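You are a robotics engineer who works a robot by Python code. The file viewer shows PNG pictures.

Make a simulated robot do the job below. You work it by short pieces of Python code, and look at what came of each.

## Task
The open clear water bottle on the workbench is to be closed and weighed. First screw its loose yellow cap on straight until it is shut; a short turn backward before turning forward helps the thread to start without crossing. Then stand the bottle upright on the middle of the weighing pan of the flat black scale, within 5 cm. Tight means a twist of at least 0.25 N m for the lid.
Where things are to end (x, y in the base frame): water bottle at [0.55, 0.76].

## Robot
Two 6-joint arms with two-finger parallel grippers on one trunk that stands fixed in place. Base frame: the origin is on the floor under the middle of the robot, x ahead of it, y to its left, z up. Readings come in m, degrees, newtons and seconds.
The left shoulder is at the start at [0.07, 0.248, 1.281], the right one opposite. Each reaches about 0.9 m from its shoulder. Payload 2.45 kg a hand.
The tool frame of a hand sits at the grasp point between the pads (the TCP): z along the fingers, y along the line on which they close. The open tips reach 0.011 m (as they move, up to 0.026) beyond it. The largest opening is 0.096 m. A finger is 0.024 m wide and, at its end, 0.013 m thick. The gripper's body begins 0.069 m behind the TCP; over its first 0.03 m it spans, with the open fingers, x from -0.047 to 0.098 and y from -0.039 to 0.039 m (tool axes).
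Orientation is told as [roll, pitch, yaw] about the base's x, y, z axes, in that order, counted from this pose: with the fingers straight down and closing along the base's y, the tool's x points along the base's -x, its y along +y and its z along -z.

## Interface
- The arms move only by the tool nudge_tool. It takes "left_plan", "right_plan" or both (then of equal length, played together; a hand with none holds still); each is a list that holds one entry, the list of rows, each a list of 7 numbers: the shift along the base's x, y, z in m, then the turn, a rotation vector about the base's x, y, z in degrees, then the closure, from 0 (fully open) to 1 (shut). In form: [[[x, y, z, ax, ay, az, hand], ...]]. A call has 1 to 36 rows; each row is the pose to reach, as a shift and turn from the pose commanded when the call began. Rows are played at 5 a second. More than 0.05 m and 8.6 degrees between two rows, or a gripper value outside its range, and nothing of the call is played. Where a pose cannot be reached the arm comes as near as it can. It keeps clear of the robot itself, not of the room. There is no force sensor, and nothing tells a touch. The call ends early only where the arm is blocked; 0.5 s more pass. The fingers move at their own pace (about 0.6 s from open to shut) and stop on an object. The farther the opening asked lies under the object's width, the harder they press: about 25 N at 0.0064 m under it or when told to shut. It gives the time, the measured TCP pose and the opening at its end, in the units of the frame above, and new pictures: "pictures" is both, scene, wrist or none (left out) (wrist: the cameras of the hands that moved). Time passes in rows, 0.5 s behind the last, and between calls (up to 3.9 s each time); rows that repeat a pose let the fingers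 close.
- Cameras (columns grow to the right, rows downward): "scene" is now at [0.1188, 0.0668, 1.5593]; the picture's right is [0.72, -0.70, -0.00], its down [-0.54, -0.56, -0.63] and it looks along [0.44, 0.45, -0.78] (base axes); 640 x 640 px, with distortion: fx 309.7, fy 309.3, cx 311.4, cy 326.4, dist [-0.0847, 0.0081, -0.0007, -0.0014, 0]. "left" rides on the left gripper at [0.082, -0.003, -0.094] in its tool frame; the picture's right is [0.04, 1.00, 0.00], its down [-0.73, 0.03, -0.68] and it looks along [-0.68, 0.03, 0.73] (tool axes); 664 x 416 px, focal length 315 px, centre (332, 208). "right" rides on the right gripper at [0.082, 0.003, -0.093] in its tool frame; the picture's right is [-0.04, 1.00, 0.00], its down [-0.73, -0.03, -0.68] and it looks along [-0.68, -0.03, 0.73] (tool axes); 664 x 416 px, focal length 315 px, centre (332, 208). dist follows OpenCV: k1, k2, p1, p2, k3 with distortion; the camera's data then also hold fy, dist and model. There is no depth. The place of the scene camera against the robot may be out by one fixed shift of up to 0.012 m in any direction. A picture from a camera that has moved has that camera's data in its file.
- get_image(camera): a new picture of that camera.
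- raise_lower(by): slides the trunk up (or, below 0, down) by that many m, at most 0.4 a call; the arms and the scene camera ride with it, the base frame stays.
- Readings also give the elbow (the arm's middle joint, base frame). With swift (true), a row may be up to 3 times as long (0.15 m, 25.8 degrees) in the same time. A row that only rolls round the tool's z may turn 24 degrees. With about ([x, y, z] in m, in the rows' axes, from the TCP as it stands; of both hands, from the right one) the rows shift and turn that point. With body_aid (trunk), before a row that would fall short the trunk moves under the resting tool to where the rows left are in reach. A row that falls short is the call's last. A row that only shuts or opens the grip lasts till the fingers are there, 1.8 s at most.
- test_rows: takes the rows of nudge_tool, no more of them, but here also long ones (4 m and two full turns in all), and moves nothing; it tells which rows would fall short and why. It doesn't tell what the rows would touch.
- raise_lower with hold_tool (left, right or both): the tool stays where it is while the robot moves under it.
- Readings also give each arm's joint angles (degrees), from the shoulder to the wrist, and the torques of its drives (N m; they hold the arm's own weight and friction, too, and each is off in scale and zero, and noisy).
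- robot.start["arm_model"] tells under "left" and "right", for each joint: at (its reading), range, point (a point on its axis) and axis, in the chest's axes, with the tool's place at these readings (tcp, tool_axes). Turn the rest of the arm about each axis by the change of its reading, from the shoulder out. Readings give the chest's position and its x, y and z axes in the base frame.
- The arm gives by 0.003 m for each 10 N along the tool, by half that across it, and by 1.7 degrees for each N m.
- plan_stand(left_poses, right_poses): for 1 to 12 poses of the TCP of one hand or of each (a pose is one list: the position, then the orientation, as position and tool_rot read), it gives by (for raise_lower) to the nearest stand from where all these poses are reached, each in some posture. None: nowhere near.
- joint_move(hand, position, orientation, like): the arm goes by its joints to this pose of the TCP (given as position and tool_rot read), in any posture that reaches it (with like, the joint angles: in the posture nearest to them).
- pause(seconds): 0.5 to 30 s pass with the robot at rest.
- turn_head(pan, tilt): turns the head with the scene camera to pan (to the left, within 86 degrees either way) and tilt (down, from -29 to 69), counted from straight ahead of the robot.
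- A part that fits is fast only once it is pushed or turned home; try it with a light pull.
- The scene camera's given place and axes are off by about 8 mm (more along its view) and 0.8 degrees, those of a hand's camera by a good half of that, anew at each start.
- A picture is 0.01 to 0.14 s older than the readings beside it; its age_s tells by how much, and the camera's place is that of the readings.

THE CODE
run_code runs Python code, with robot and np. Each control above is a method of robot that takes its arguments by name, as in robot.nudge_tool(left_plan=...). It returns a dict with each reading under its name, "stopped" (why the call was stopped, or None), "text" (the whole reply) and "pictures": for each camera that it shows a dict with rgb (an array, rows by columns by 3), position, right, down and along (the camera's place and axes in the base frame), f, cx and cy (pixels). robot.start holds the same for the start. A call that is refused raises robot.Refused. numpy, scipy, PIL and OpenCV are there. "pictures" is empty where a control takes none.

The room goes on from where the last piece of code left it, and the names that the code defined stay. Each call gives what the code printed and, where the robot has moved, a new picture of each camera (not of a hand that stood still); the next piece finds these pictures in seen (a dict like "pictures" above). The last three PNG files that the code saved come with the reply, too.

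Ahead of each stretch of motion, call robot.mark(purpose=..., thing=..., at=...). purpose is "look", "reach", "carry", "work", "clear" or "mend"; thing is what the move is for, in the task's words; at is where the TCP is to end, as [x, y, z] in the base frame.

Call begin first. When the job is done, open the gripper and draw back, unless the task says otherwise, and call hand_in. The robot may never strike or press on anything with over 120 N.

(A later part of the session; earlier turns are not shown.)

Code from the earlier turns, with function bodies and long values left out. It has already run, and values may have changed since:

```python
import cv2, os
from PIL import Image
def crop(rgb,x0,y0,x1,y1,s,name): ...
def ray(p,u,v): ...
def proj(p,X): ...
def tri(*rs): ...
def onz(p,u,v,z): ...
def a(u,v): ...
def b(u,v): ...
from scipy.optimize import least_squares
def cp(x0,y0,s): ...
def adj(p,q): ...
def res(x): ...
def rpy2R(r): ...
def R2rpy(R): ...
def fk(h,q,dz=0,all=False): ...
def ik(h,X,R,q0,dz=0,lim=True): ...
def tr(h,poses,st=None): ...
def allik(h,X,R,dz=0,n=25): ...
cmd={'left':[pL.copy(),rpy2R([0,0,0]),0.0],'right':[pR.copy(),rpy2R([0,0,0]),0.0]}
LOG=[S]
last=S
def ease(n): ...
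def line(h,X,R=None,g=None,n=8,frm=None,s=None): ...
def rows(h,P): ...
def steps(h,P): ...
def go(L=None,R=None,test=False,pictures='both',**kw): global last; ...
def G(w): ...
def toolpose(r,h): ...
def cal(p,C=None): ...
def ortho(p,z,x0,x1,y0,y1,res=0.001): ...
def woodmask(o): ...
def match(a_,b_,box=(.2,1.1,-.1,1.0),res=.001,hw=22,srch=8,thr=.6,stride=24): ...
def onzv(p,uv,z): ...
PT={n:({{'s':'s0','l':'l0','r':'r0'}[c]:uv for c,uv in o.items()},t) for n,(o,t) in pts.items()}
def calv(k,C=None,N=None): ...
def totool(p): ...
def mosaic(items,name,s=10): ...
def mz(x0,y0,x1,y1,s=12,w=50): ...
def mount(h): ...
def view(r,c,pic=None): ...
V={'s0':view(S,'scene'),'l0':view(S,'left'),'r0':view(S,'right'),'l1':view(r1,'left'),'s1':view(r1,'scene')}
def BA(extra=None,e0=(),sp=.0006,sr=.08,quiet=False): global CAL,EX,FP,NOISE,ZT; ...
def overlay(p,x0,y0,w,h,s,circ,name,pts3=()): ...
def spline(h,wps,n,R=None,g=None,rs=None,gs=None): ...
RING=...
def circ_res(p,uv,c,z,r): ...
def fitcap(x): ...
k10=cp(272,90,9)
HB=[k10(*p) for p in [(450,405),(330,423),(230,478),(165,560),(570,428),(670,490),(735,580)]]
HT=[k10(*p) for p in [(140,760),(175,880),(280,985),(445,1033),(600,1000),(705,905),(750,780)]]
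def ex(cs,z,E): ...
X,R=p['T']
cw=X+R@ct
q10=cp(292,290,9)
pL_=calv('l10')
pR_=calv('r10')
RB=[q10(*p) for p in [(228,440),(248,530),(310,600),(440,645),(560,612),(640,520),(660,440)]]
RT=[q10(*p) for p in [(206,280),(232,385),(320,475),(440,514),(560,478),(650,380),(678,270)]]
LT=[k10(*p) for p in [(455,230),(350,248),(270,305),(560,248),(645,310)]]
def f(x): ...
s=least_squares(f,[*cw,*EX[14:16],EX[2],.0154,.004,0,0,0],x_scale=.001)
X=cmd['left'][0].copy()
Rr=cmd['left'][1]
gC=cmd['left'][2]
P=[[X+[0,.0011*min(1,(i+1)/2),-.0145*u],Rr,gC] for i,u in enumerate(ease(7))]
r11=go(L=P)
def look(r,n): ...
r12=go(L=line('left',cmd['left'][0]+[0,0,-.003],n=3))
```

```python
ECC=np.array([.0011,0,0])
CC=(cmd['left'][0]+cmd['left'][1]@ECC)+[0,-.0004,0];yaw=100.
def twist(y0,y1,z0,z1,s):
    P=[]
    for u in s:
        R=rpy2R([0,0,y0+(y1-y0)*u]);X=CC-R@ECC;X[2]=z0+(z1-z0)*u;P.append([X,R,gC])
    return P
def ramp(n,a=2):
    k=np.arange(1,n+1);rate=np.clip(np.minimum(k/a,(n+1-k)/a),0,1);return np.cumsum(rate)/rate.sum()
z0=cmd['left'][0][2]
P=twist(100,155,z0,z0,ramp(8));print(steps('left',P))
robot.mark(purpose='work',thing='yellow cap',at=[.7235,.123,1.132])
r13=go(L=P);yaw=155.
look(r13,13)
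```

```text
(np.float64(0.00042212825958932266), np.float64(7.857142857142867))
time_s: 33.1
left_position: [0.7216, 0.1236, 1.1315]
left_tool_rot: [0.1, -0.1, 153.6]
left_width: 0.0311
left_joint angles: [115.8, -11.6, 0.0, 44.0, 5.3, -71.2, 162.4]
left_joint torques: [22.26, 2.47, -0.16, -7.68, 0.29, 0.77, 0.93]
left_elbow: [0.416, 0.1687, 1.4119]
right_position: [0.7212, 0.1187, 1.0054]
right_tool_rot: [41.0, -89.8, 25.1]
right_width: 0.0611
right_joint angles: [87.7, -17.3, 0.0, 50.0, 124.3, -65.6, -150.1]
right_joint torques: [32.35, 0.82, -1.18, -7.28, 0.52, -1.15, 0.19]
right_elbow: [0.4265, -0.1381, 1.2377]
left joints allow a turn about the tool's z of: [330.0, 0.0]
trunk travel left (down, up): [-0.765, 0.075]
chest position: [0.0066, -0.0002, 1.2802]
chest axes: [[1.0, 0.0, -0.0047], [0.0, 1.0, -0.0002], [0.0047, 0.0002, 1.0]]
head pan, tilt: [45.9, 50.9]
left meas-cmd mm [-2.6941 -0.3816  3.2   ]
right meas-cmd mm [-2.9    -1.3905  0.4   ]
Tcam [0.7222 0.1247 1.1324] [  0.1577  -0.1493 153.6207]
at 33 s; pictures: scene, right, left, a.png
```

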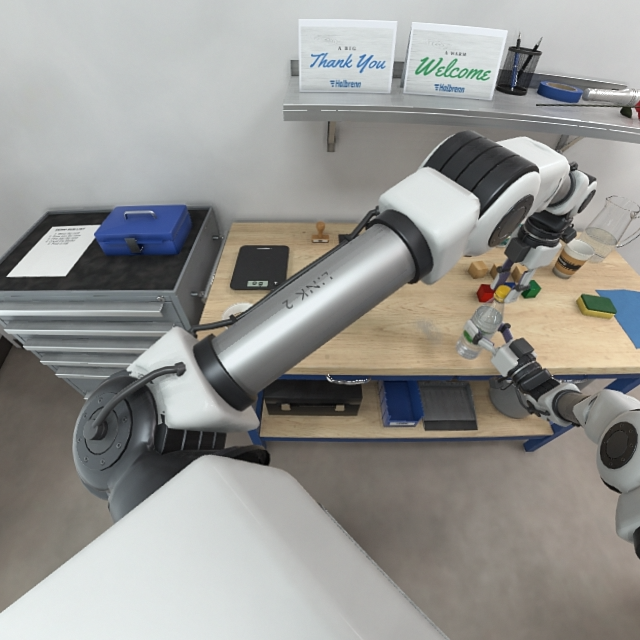

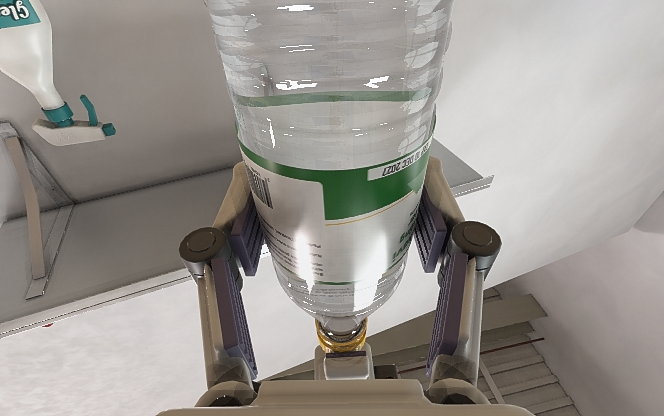

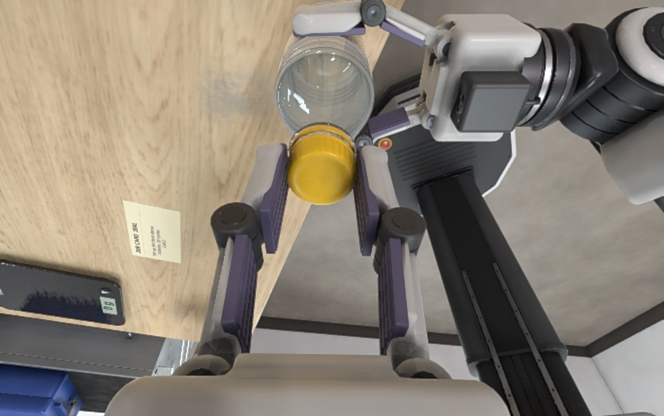

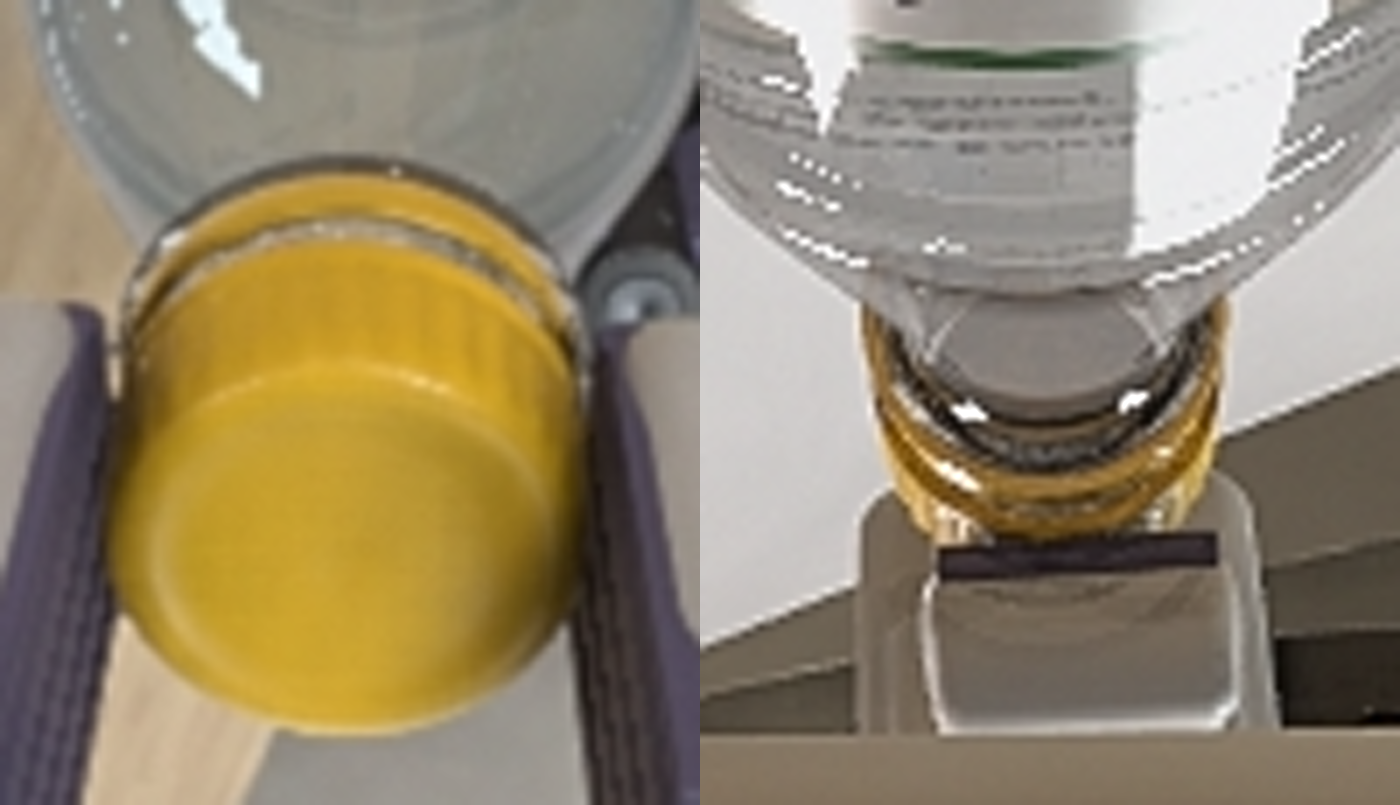

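```python
z0=cmd['left'][0][2]
P=twist(155,95,z0,z0-.0004,ramp(8));print(steps('left',P))
r14=go(L=P);yaw=95.
look(r14,14)
```

```text
(np.float64(0.0001740537464626287), np.float64(8.57142857142859))
time_s: 35.0
left_position: [0.7238, 0.1243, 1.1322]
left_tool_rot: [0.2, -0.1, 95.2]
left_width: 0.0311
left_joint angles: [115.2, -11.5, 0.0, 43.0, 5.1, -71.8, 104.0]
left_joint torques: [21.82, 1.34, 0.03, -6.95, -0.18, -0.07, 0.05]
left_elbow: [0.4155, 0.1731, 1.4092]
right_position: [0.7212, 0.119, 1.0054]
right_tool_rot: [50.0, -89.9, 14.7]
right_width: 0.0611
right_joint angles: [88.2, -17.6, 0.0, 51.3, 126.4, -65.5, -151.5]
right_joint torques: [33.33, 3.28, -1.08, -7.91, 0.99, -1.01, 0.27]
right_elbow: [0.4279, -0.1332, 1.2378]
left joints allow a turn about the tool's z of: [270.0, -60.0]
trunk travel left (down, up): [-0.765, 0.075]
chest position: [0.0064, -0.0, 1.2802]
chest axes: [[1.0, 0.0, -0.0045], [0.0, 1.0, -0.0004], [0.0045, 0.0004, 1.0]]
head pan, tilt: [45.9, 50.9]
left meas-cmd mm [-1.3951 -0.3125  4.3   ]
right meas-cmd mm [-2.9    -1.0905  0.4   ]
Tcam [0.7227 0.1248 1.1313] [ 0.3111 -0.0895 95.2717]
at 35 s; pictures: scene, right, left, a.png
```

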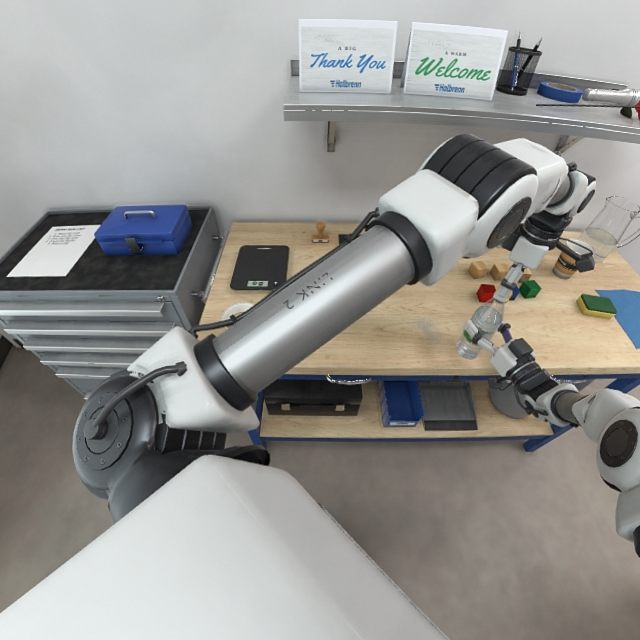

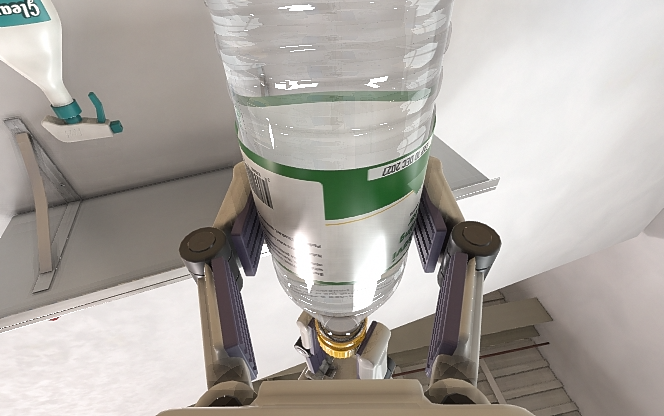

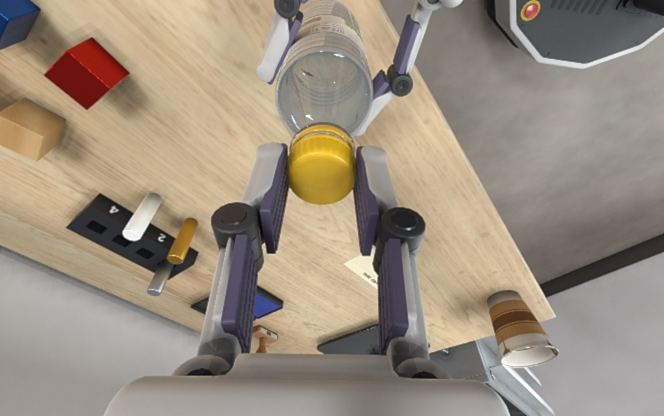

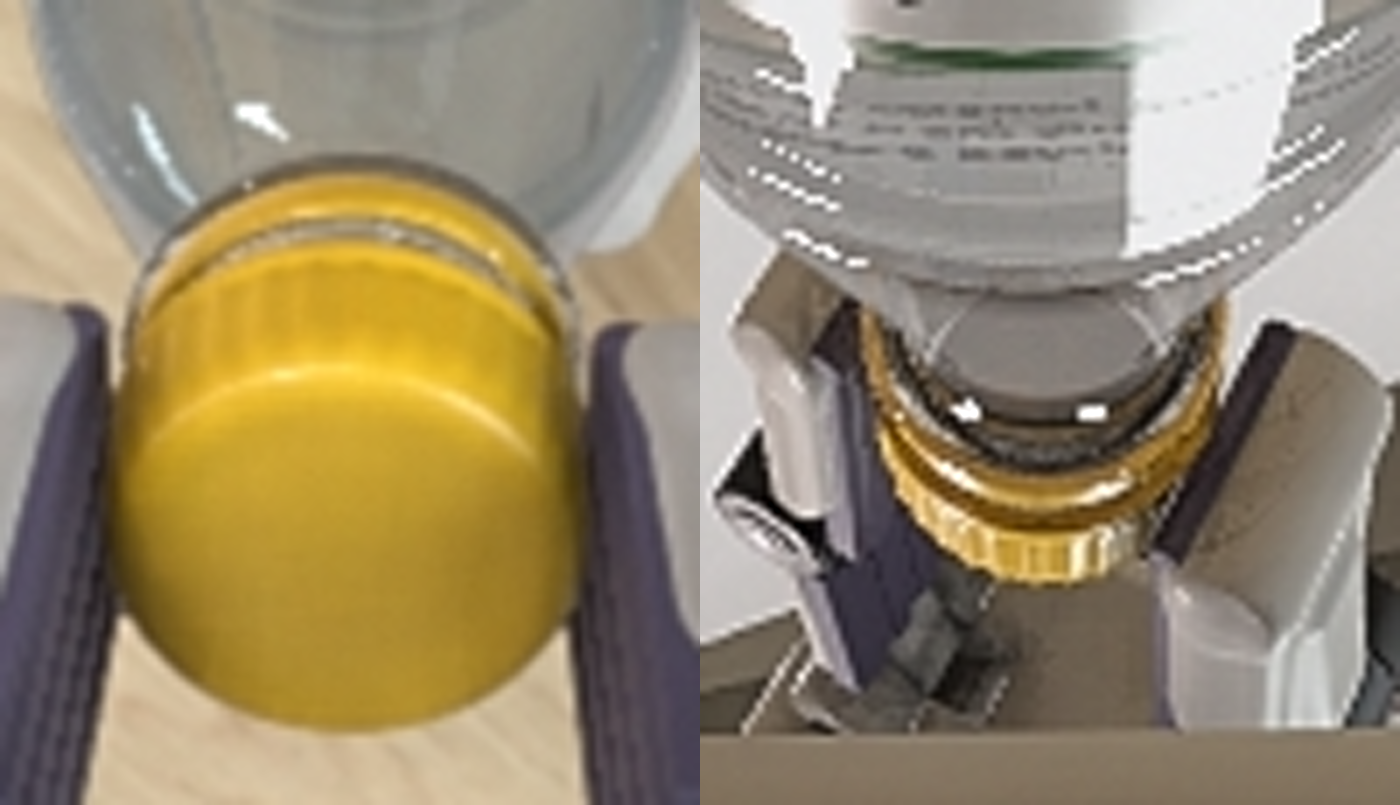

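```python
def gap(k):
    im=V[k]['rgb'].astype(float)[112:150,317:328];y=(im[...,0]-im[...,2]).mean(1)
    yy=np.interp(np.arange(0,37,.05),np.arange(38),y);th=(yy.max()+yy.min())/2
    e=np.where(np.diff((yy>th).astype(int))!=0)[0]*.05+112;return e.round(2)
z0=cmd['left'][0][2]
P=twist(95,-35,z0,z0-.0008,ramp(17));print(steps('left',P))
r15=go(L=P);yaw=-35.
look(r15,15)
for k in(10,11,12,13,14,15):print(k,gap('l%d'%k))
```

```text
(np.float64(0.00016368187868601785), np.float64(8.125000000000009))
time_s: 38.7
left_position: [0.725, 0.1208, 1.1304]
left_tool_rot: [-0.2, 0.2, -35.1]
left_width: 0.0311
left_joint angles: [114.7, -11.7, 0.0, 42.1, 5.1, -72.1, -26.0]
left_joint torques: [23.18, 1.09, 0.12, -7.49, 0.16, -0.16, 0.05]
left_elbow: [0.4146, 0.1708, 1.4054]
right_position: [0.7211, 0.1188, 1.0054]
right_tool_rot: [73.9, -89.9, -9.1]
right_width: 0.0611
right_joint angles: [88.2, -17.6, 0.0, 51.4, 126.5, -65.6, -151.6]
right_joint torques: [33.88, 3.62, -0.95, -7.64, 0.84, -0.9, 0.26]
right_elbow: [0.4279, -0.1332, 1.2378]
left joints allow a turn about the tool's z of: [140.0, -190.0]
trunk travel left (down, up): [-0.765, 0.075]
chest position: [0.0066, 0.0001, 1.2802]
chest axes: [[1.0, 0.0, -0.0047], [0.0, 1.0, -0.0004], [0.0047, 0.0004, 1.0]]
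head pan, tilt: [45.9, 50.9]
left meas-cmd mm [-1.1921 -2.0858  3.3   ]
right meas-cmd mm [-3.     -1.2905  0.4   ]
Tcam [0.7246 0.1219 1.129 ] [ -0.0539   0.1841 -35.0854]
10 [116.8 134.3]
11 [123.45 128.75 134.3 ]
12 [125.  130.5 134.5]
13 [125.1  130.2  133.85]
14 [125.2 130.5 133.9]
15 [127.25]
at 39 s; pictures: scene, right, left, a.png
```

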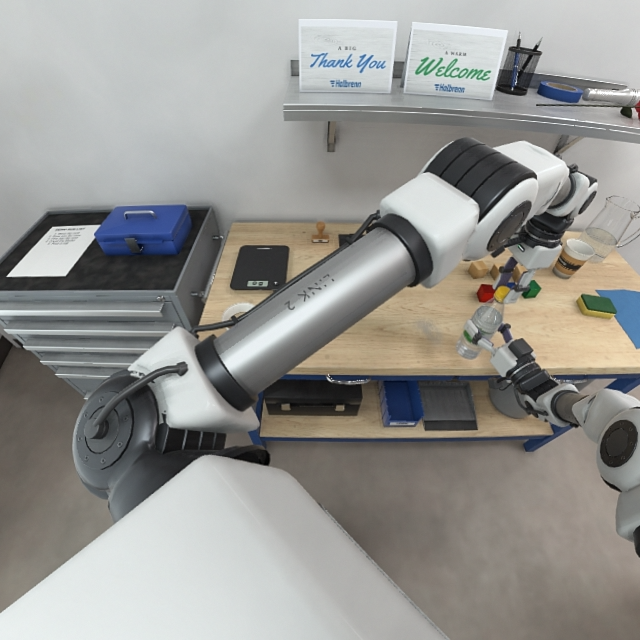

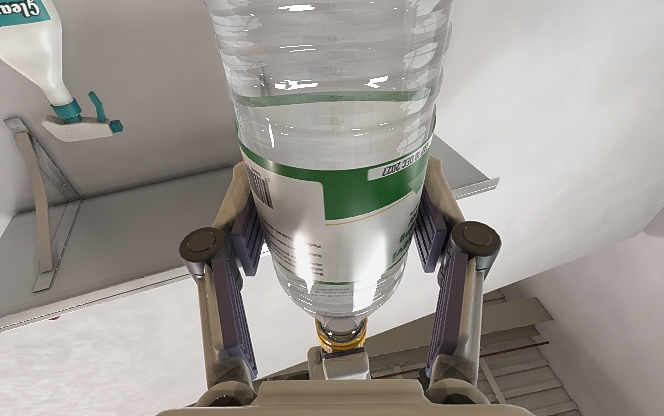

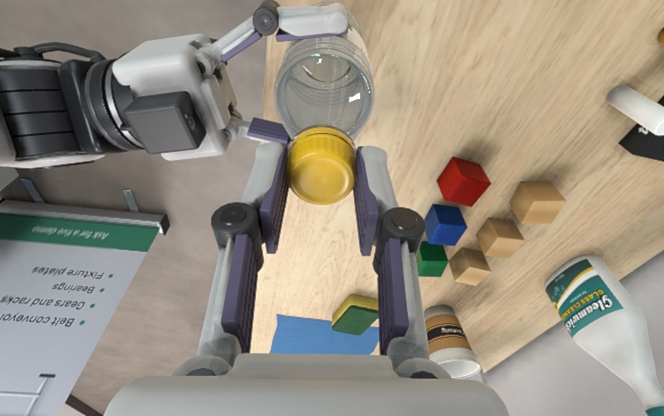

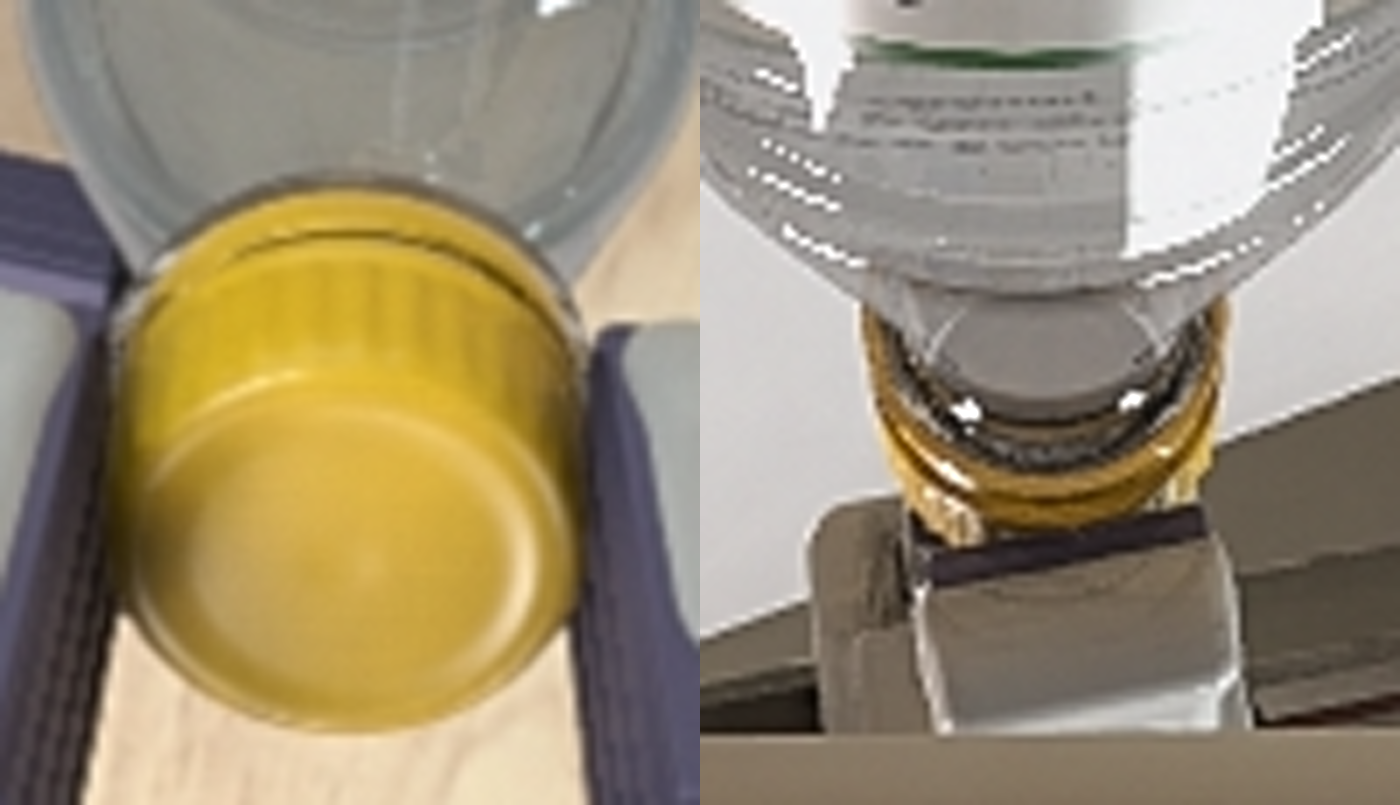

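```python
z0=cmd['left'][0][2]
P=twist(-35,-115,z0,z0-.0007,ramp(11));print(steps('left',P))
r16=go(L=P);yaw=-115.
look(r16,16)
print(gap('l16'))
```

```text
(np.float64(0.00016867505341756824), np.float64(8.000000000000009))
time_s: 41.3
left_position: [0.7217, 0.1213, 1.1297]
left_tool_rot: [-0.2, 0.0, -114.4]
left_width: 0.0311
left_joint angles: [115.0, -11.8, 0.0, 43.0, 5.1, -71.6, -105.4]
left_joint torques: [23.54, 1.37, 0.14, -6.69, -0.28, -0.22, -0.35]
left_elbow: [0.4157, 0.1724, 1.4073]
right_position: [0.7213, 0.119, 1.0054]
right_tool_rot: [53.5, -89.8, 10.7]
right_width: 0.0611
right_joint angles: [88.5, -17.8, 0.0, 52.0, 127.3, -65.4, -152.0]
right_joint torques: [33.34, 4.28, -1.4, -8.33, 0.74, -0.88, 0.21]
right_elbow: [0.425, -0.1336, 1.2404]
left joints allow a turn about the tool's z of: [60.0, -270.0]
trunk travel left (down, up): [-0.765, 0.075]
chest position: [0.0064, 0.0001, 1.2802]
chest axes: [[1.0, 0.0, -0.0046], [0.0, 1.0, -0.0005], [0.0046, 0.0005, 1.0]]
head pan, tilt: [45.9, 50.9]
left meas-cmd mm [-3.1261 -1.2198  3.3   ]
right meas-cmd mm [-2.8    -1.0905  0.4   ]
Tcam [0.7239 0.1218 1.1295] [  -0.1975   -0.0364 -114.4241]
[127.4]
at 41 s; pictures: scene, right, left, a.png
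```

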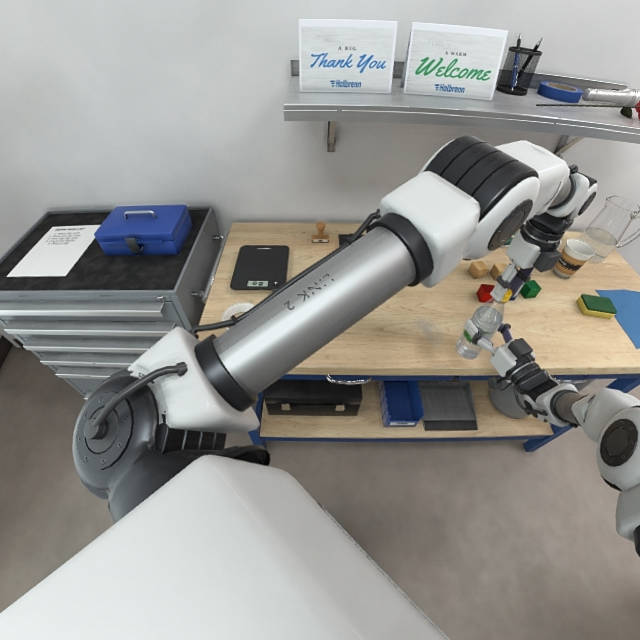

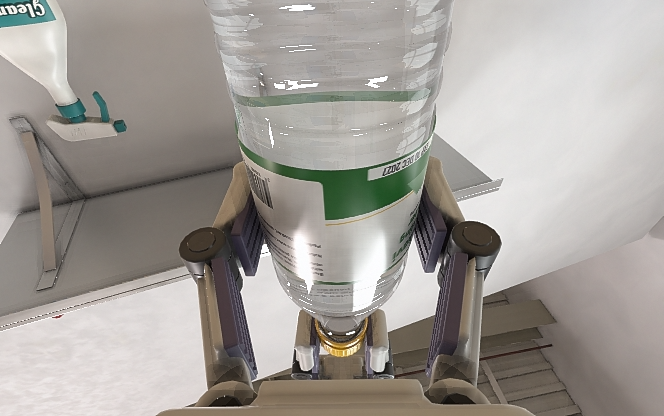

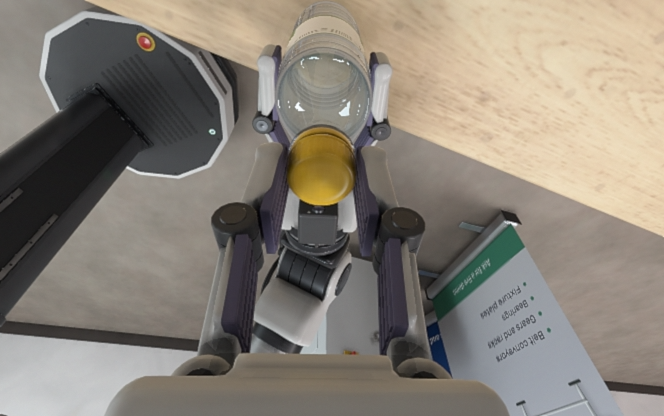

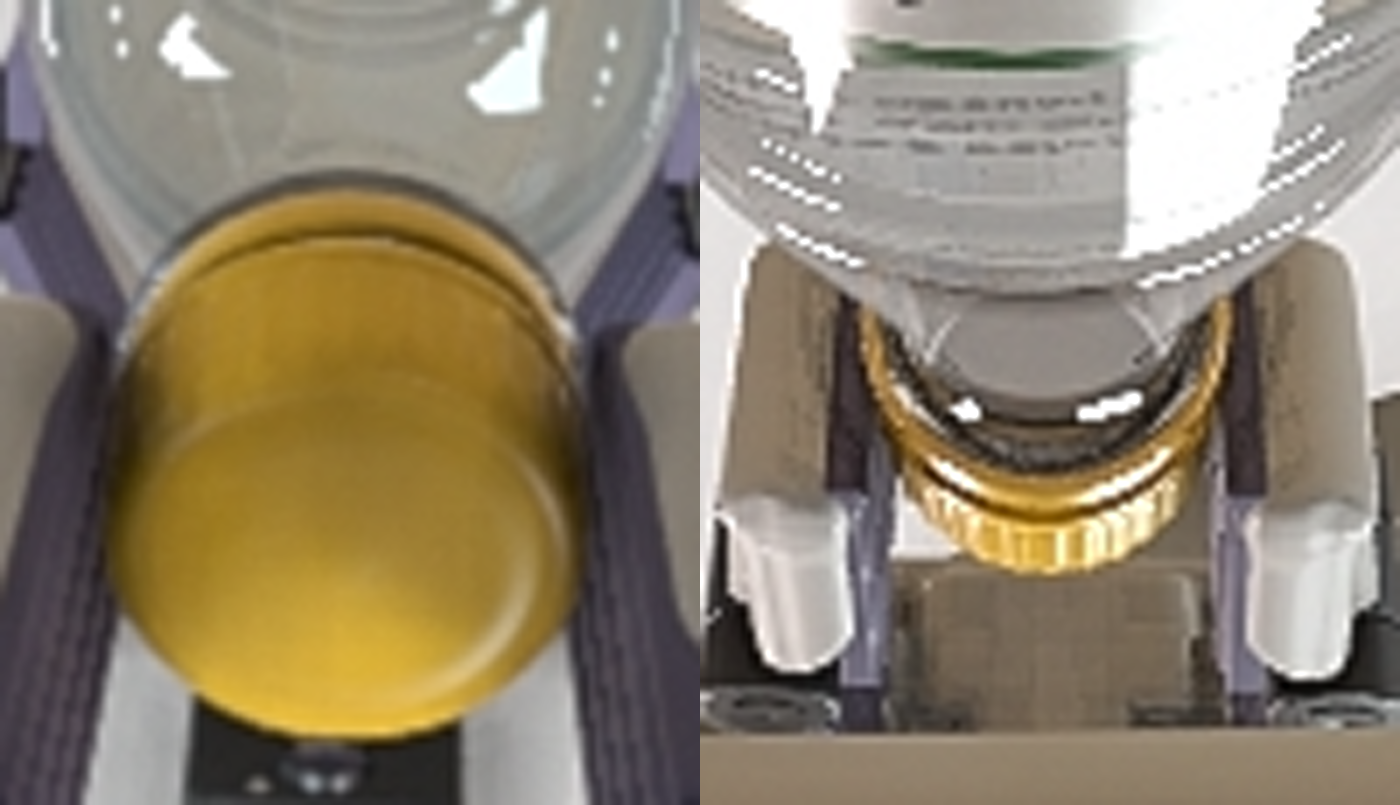

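```python
z0=cmd['left'][0][2]
P=twist(-115,-127,z0,z0-.0001,ramp(3));print(steps('left',P))
r17=go(L=P);yaw=-127.
look(r17,17)
print(gap('l17'))
for r in LOG[10:]:
    Rr_=rpy2R(r['right_tool_rot']);print(r['left_tool_rot'][2],r['left_joint torques'][6],'right yaw',np.degrees(np.arctan2(Rr_[1,2],Rr_[0,2])).round(2),r['left_position'][2])
```

```text
(np.float64(0.0001255269421629805), np.float64(5.999999999999976))
time_s: 42.4
left_position: [0.7216, 0.1218, 1.1296]
left_tool_rot: [0.1, -0.1, -125.8]
left_width: 0.0311
left_joint angles: [115.2, -11.7, 0.0, 43.5, 5.3, -71.1, -116.9]
left_joint torques: [23.25, 1.23, 0.08, -7.25, -0.47, -0.62, -0.54]
left_elbow: [0.4161, 0.1707, 1.4131]
right_position: [0.7214, 0.119, 1.0054]
right_tool_rot: [58.4, -89.8, 5.5]
right_width: 0.0611
right_joint angles: [88.6, -17.9, 0.0, 52.3, 127.8, -65.4, -152.4]
right_joint torques: [34.06, 4.38, -1.14, -8.49, 0.77, -0.9, 0.2]
right_elbow: [0.4301, -0.1325, 1.2432]
left joints allow a turn about the tool's z of: [50.0, -290.0]
trunk travel left (down, up): [-0.765, 0.075]
chest position: [0.0062, 0.0001, 1.2802]
chest axes: [[1.0, 0.0, -0.0044], [0.0, 1.0, -0.0004], [0.0044, 0.0004, 1.0]]
head pan, tilt: [45.9, 50.9]
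left meas-cmd mm [-3.029  -0.8382  3.3   ]
right meas-cmd mm [-2.7    -1.0905  0.4   ]
Tcam [0.7212 0.1215 1.1291] [   0.1191   -0.2169 -125.7773]
[128.35]
100.0 0.09 right yaw 64.9 1.1469
100.0 0.14 right yaw 64.7 1.1323
100.0 0.1 right yaw 64.6 1.1336
153.6 0.93 right yaw 66.1 1.1315
95.2 0.05 right yaw 64.7 1.1322
-35.1 0.05 right yaw 64.8 1.1304
-114.4 -0.35 right yaw 64.2 1.1297
-125.8 -0.54 right yaw 63.9 1.1296
at 42 s; pictures: scene, right, left, a.png
```

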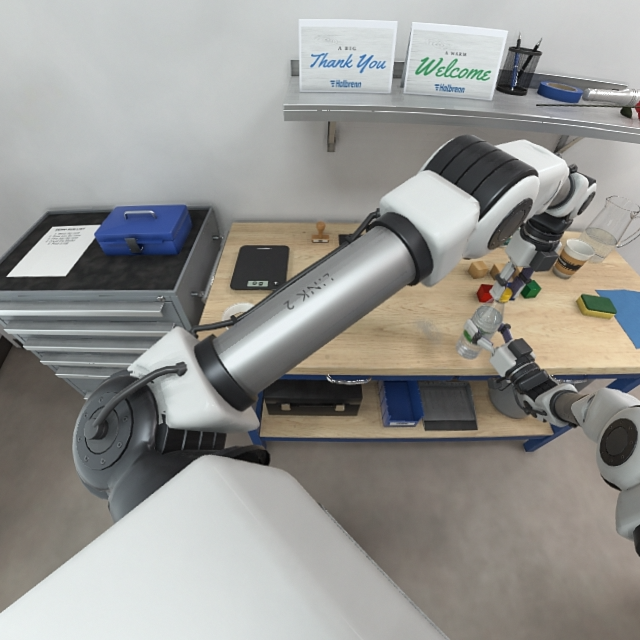

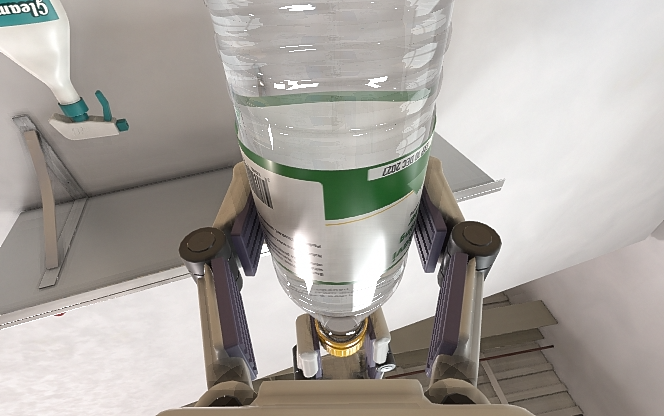

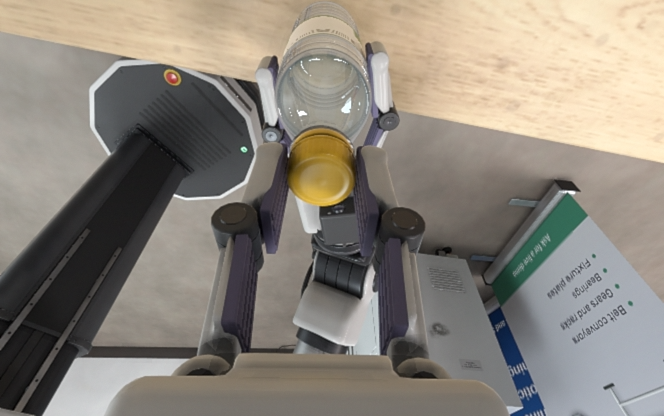

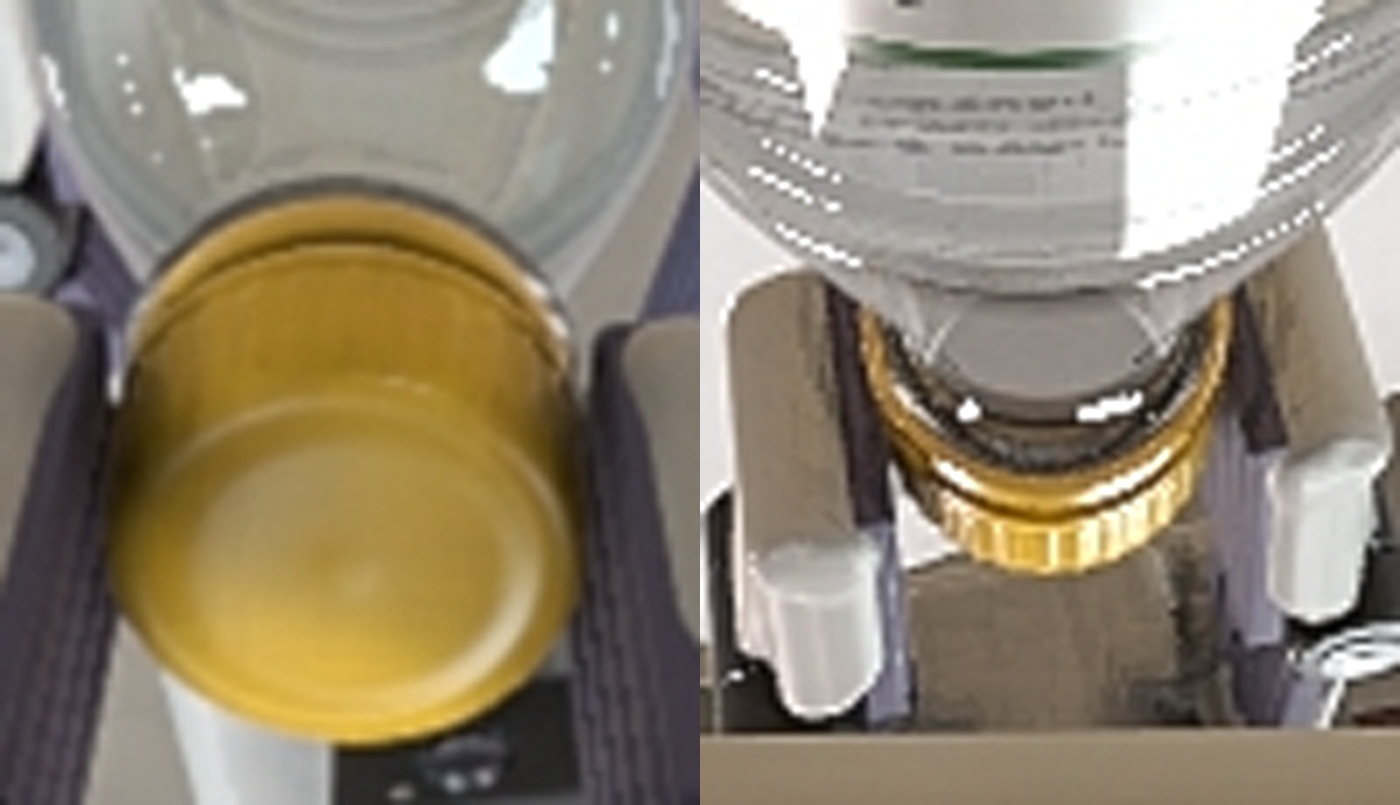

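```python
for n_ in('d1','d2','d3','d4','logo','T'):
    o,t=PT[n_];print(n_,tri(*[ray(calv(k),*uv) for k,uv in o.items()]))
print('logo',tri(ray(calv('l0'),552.5,152),ray(calv('l1'),621,184),ray(calv('s0'),*a(258,154))))
print('T',tri(ray(calv('l0'),463,92.5),ray(calv('l2'),593,80),ray(calv('s0'),*a(306,293))))
print('shelf corner',tri(ray(calv('s0'),284,106),ray(calv('r6'),480,153)))
o,_=ortho(calv('l0'),.9135,.38,.72,.58,.92,.0004);o=o.copy()
for c_,col in(((.55,.76),(255,0,0)),((.541,.75),(0,255,0))):
    cv2.circle(o,(int((c_[0]-.38)/.0004),int((c_[1]-.58)/.0004)),int(.032/.0004),col,2)
Image.fromarray(o).save('a.png')
for xy in([.541,.750],[.545,.755],[.55,.76]):
    print(xy,tr('left',[[.66,.4,1.17,0,0,-100],[*xy,1.165,0,0,-60],[*xy,1.145,0,0,-60]],last))
```

```text
d1 (array([0.4465, 0.7021, 0.9136]), [0.0002, 0.0002])
d2 (array([0.4903, 0.6578, 0.9144]), [0.001, 0.001])
d3 (array([0.5069, 0.6756, 0.9147]), [0.0, 0.0])
d4 (array([0.4639, 0.721 , 0.9125]), [0.0009, 0.0009])
logo (array([0.6027, 0.8175, 0.911 ]), [0.0004, 0.0004])
T (array([0.5184, 0.6523, 0.9133]), [0.0004, 0.0004])
logo (array([0.5992, 0.8112, 0.9192]), [0.0012, 0.003, 0.0024])
T (array([0.5158, 0.6499, 0.9169]), [0.0006, 0.001, 0.0012])
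shelf corner (array([0.6048, 0.6805, 1.3552]), [0.0071, 0.0071])
[0.541, 0.75] left hand would fall short: row 2 (row 2: the arm is stretched; short by 0.006 m and 1.0 degrees; another posture of the arm reaches the last pose; with body_aid the robot looks for a place from which the rows are in reach)
[0.545, 0.755] left hand would fall short: row 2, 3 (row 2: the arm is stretched; short by 0.02 m and 2.0 degrees; no clear posture reaches the last pose from here; it does with the tool turned by [29.0, -8.0, 0.0] degrees about the base axes; with body_aid the robot looks for a place from which the rows are in reach)
[0.55, 0.76] left hand would fall short: row 2, 3 (row 2: the arm is stretched; short by 0.035 m and 4.0 degrees; no clear posture reaches the last pose from here; it does with the tool turned by [29.0, -8.0, 0.0] degrees about the base axes; with body_aid the robot looks for a place from which the rows are in reach)
at 42 s; pictures: scene, a.png
```

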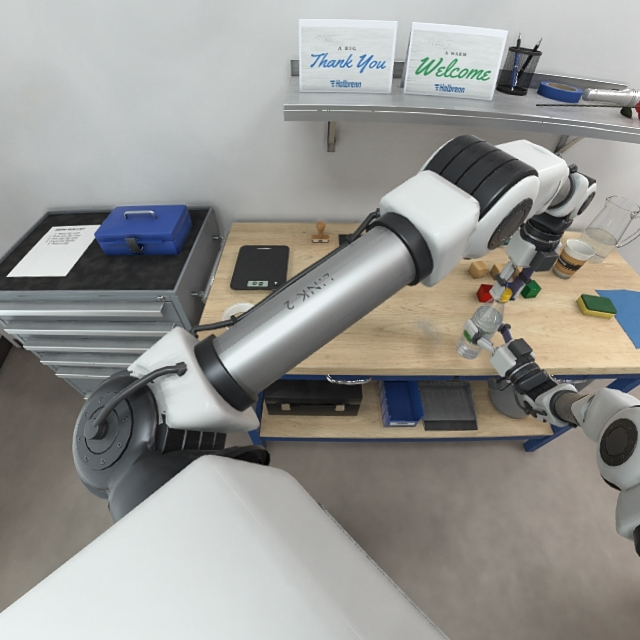

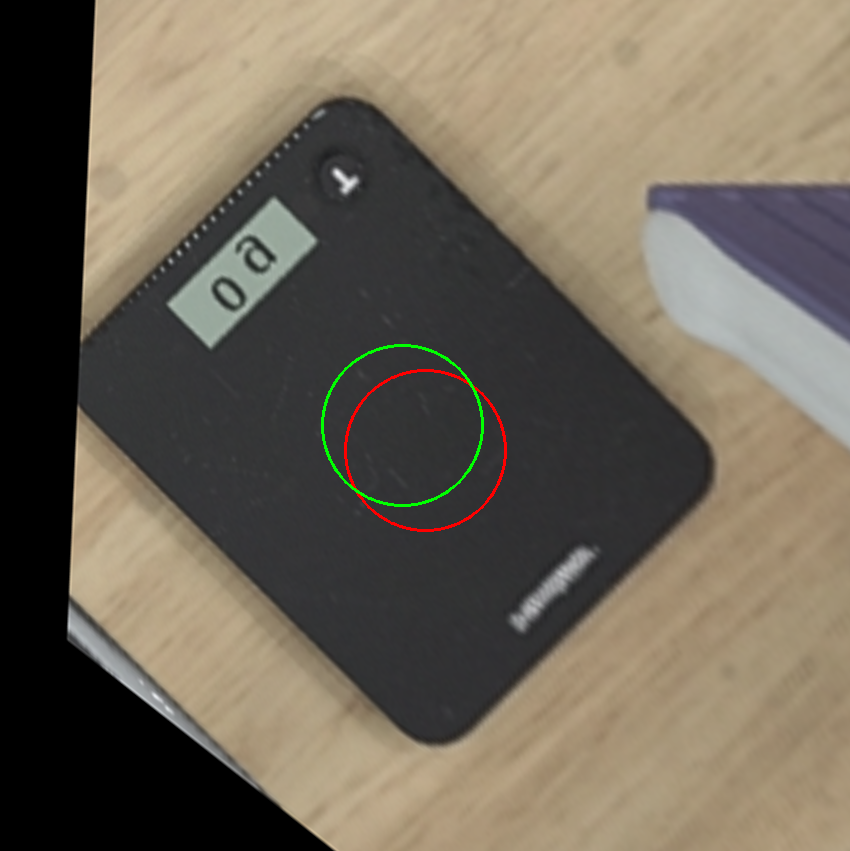

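```python
crop(V['s5']['rgb'],270,50,370,160,9,'a.png')
crop(V['r6']['rgb'],375,60,495,180,8,'b.png')
crop(V['r10']['rgb'],420,120,520,220,8,'c.png')
```

```text
at 42 s; pictures: a.png, b.png, c.png
```

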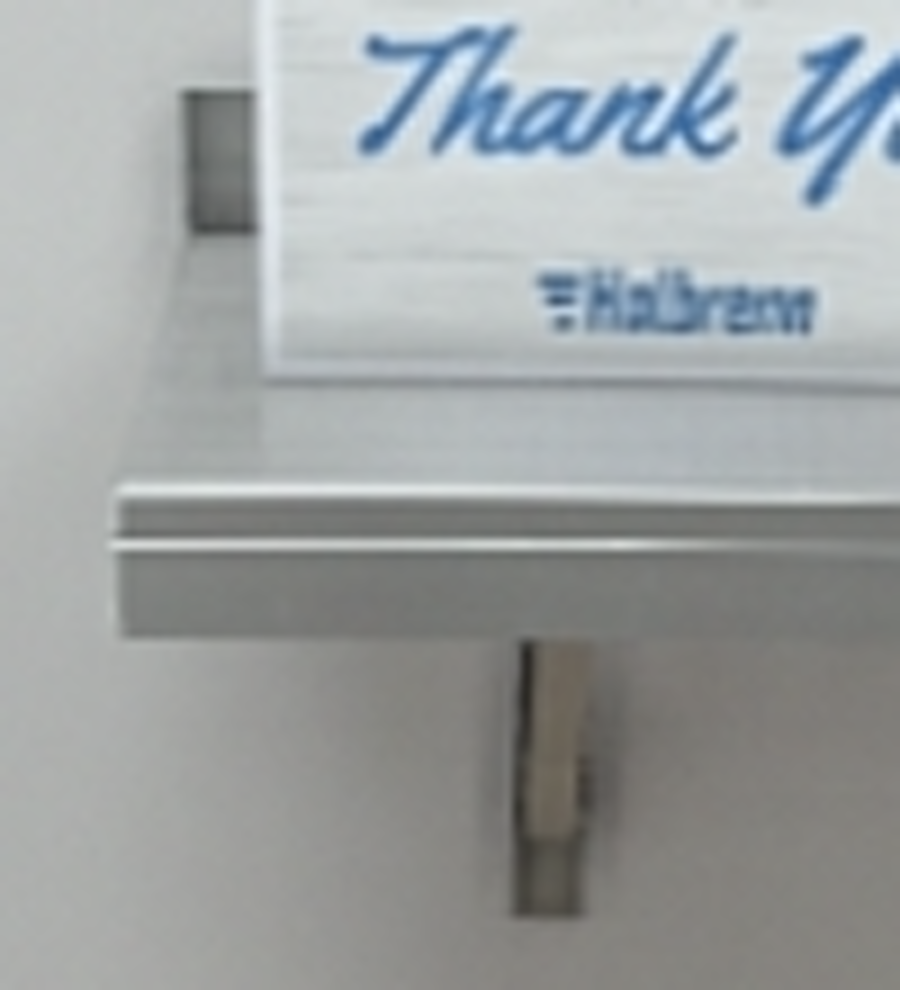

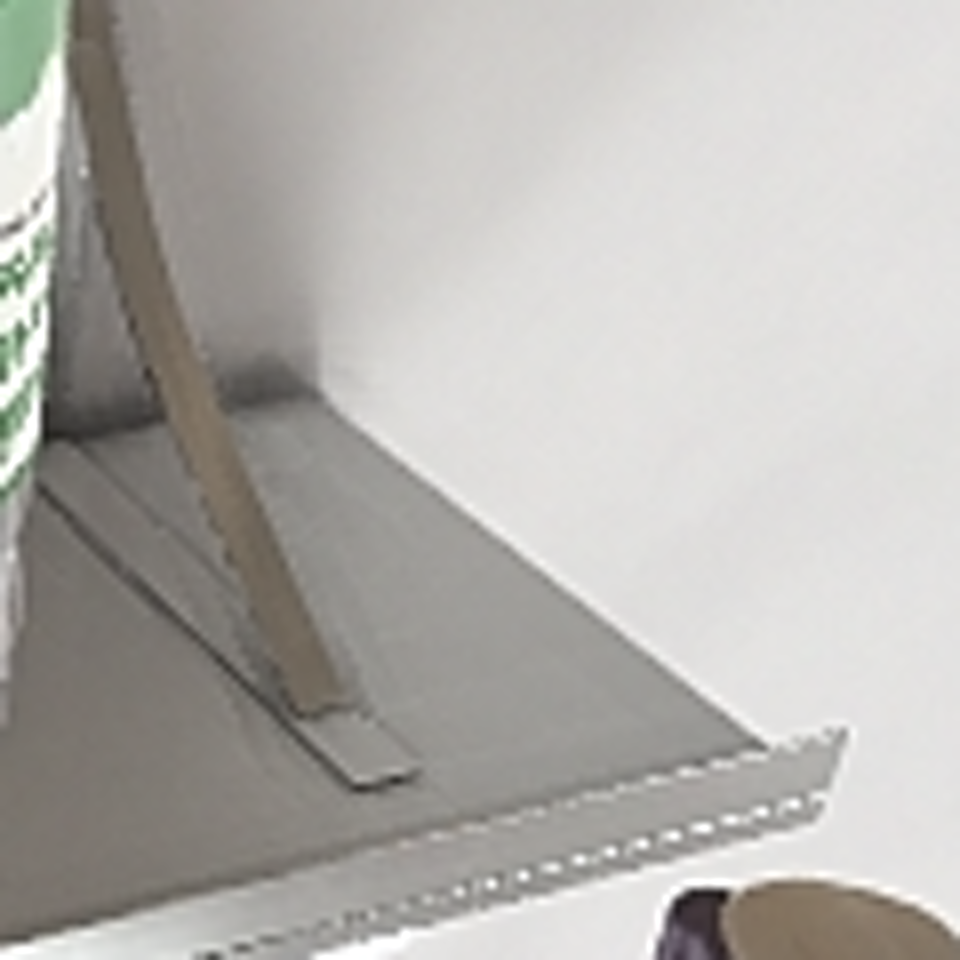

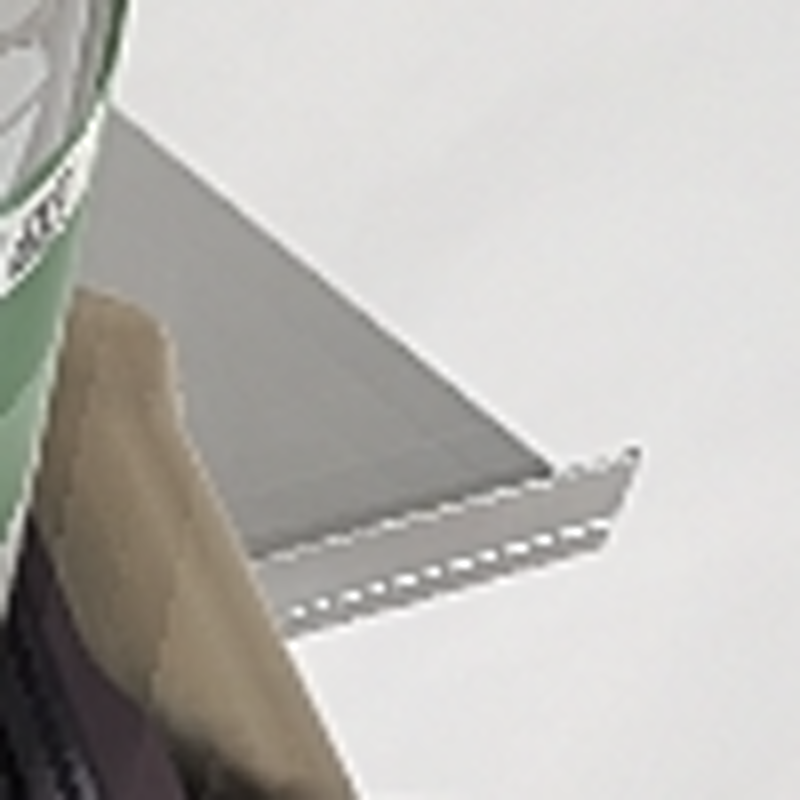

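```python
sa=cp(270,50,9);rb=cp(375,60,8);rc2=cp(420,120,8)
SH=[]
for nm,o in (('lip bottom',[('s5',sa(119,636)),('r6',rb(850,730)),('r10',rc2(642,452))]),('lip top',[('s5',sa(117,488)),('r6',rb(815,826)),('r10',rc2(604,550))]),('back',[('s5',sa(190,234)),('r6',rb(318,392))])):
    X,e=tri(*[ray(calv(k),*uv) for k,uv in o]);SH.append(X);print(nm,X,e,'depth',(X[0]+X[1])/2**.5,'lateral',(X[1]-X[0])/2**.5)
for xy in([.538,.746],[.53,.745],[.525,.755],[.52,.76]):
    q,e=ik('left',np.array([*xy,1.15])-[.005,.001,-.003],rpy2R([0,0,-45]),[115,46,0,25,-15,-85,-90]);X,R,Pj=fk('left',q,all=True)
    print(xy,q.round(0),round(e,1),'elbow',Pj[3].round(3),'wrist',Pj[5].round(3),'to shelf corner',np.linalg.norm(np.array(xy)-SH[0][:2]).round(3),'off target',np.linalg.norm(np.array(xy)-[.55,.76]).round(3))
crop(V['s0']['rgb'],220,50,350,250,5,'a.png')
crop(V['s2']['rgb'],280,100,400,300,5,'b.png')
crop(V['r6']['rgb'],285,220,485,400,5,'c.png')
```

```text
lip bottom [0.6004 0.6684 1.3356] [0.001, 0.0002, 0.0008] depth 0.8971840537907554 lateral 0.0480906548700046
lip top [0.6008 0.6665 1.3682] [0.001, 0.001, 0.0001] depth 0.896121447308616 lateral 0.04639220466651354
back [0.8129 0.8859 1.3634] [0.0037, 0.0037] depth 1.2012306592642408 lateral 0.051598832823280746
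[0.538, 0.746] [116.  48.   0.  25. -19. -84. -87.] 0.0 elbow [0.309 0.526 1.364] wrist [0.533 0.745 1.36 ] to shelf corner 0.1 off target 0.018
[0.53, 0.745] [121.  49.   0.  32. -23. -81. -86.] 0.0 elbow [0.296 0.532 1.381] wrist [0.525 0.744 1.36 ] to shelf corner 0.104 off target 0.025
[0.525, 0.755] [119.  49.   0.  28. -22. -83. -88.] 0.0 elbow [0.299 0.534 1.371] wrist [0.52  0.754 1.36 ] to shelf corner 0.115 off target 0.025
[0.52, 0.76] [119.  50.   0.  27. -22. -83. -88.] 0.0 elbow [0.296 0.536 1.369] wrist [0.515 0.759 1.36 ] to shelf corner 0.122 off target 0.03
at 42 s; pictures: a.png, b.png, c.png
```

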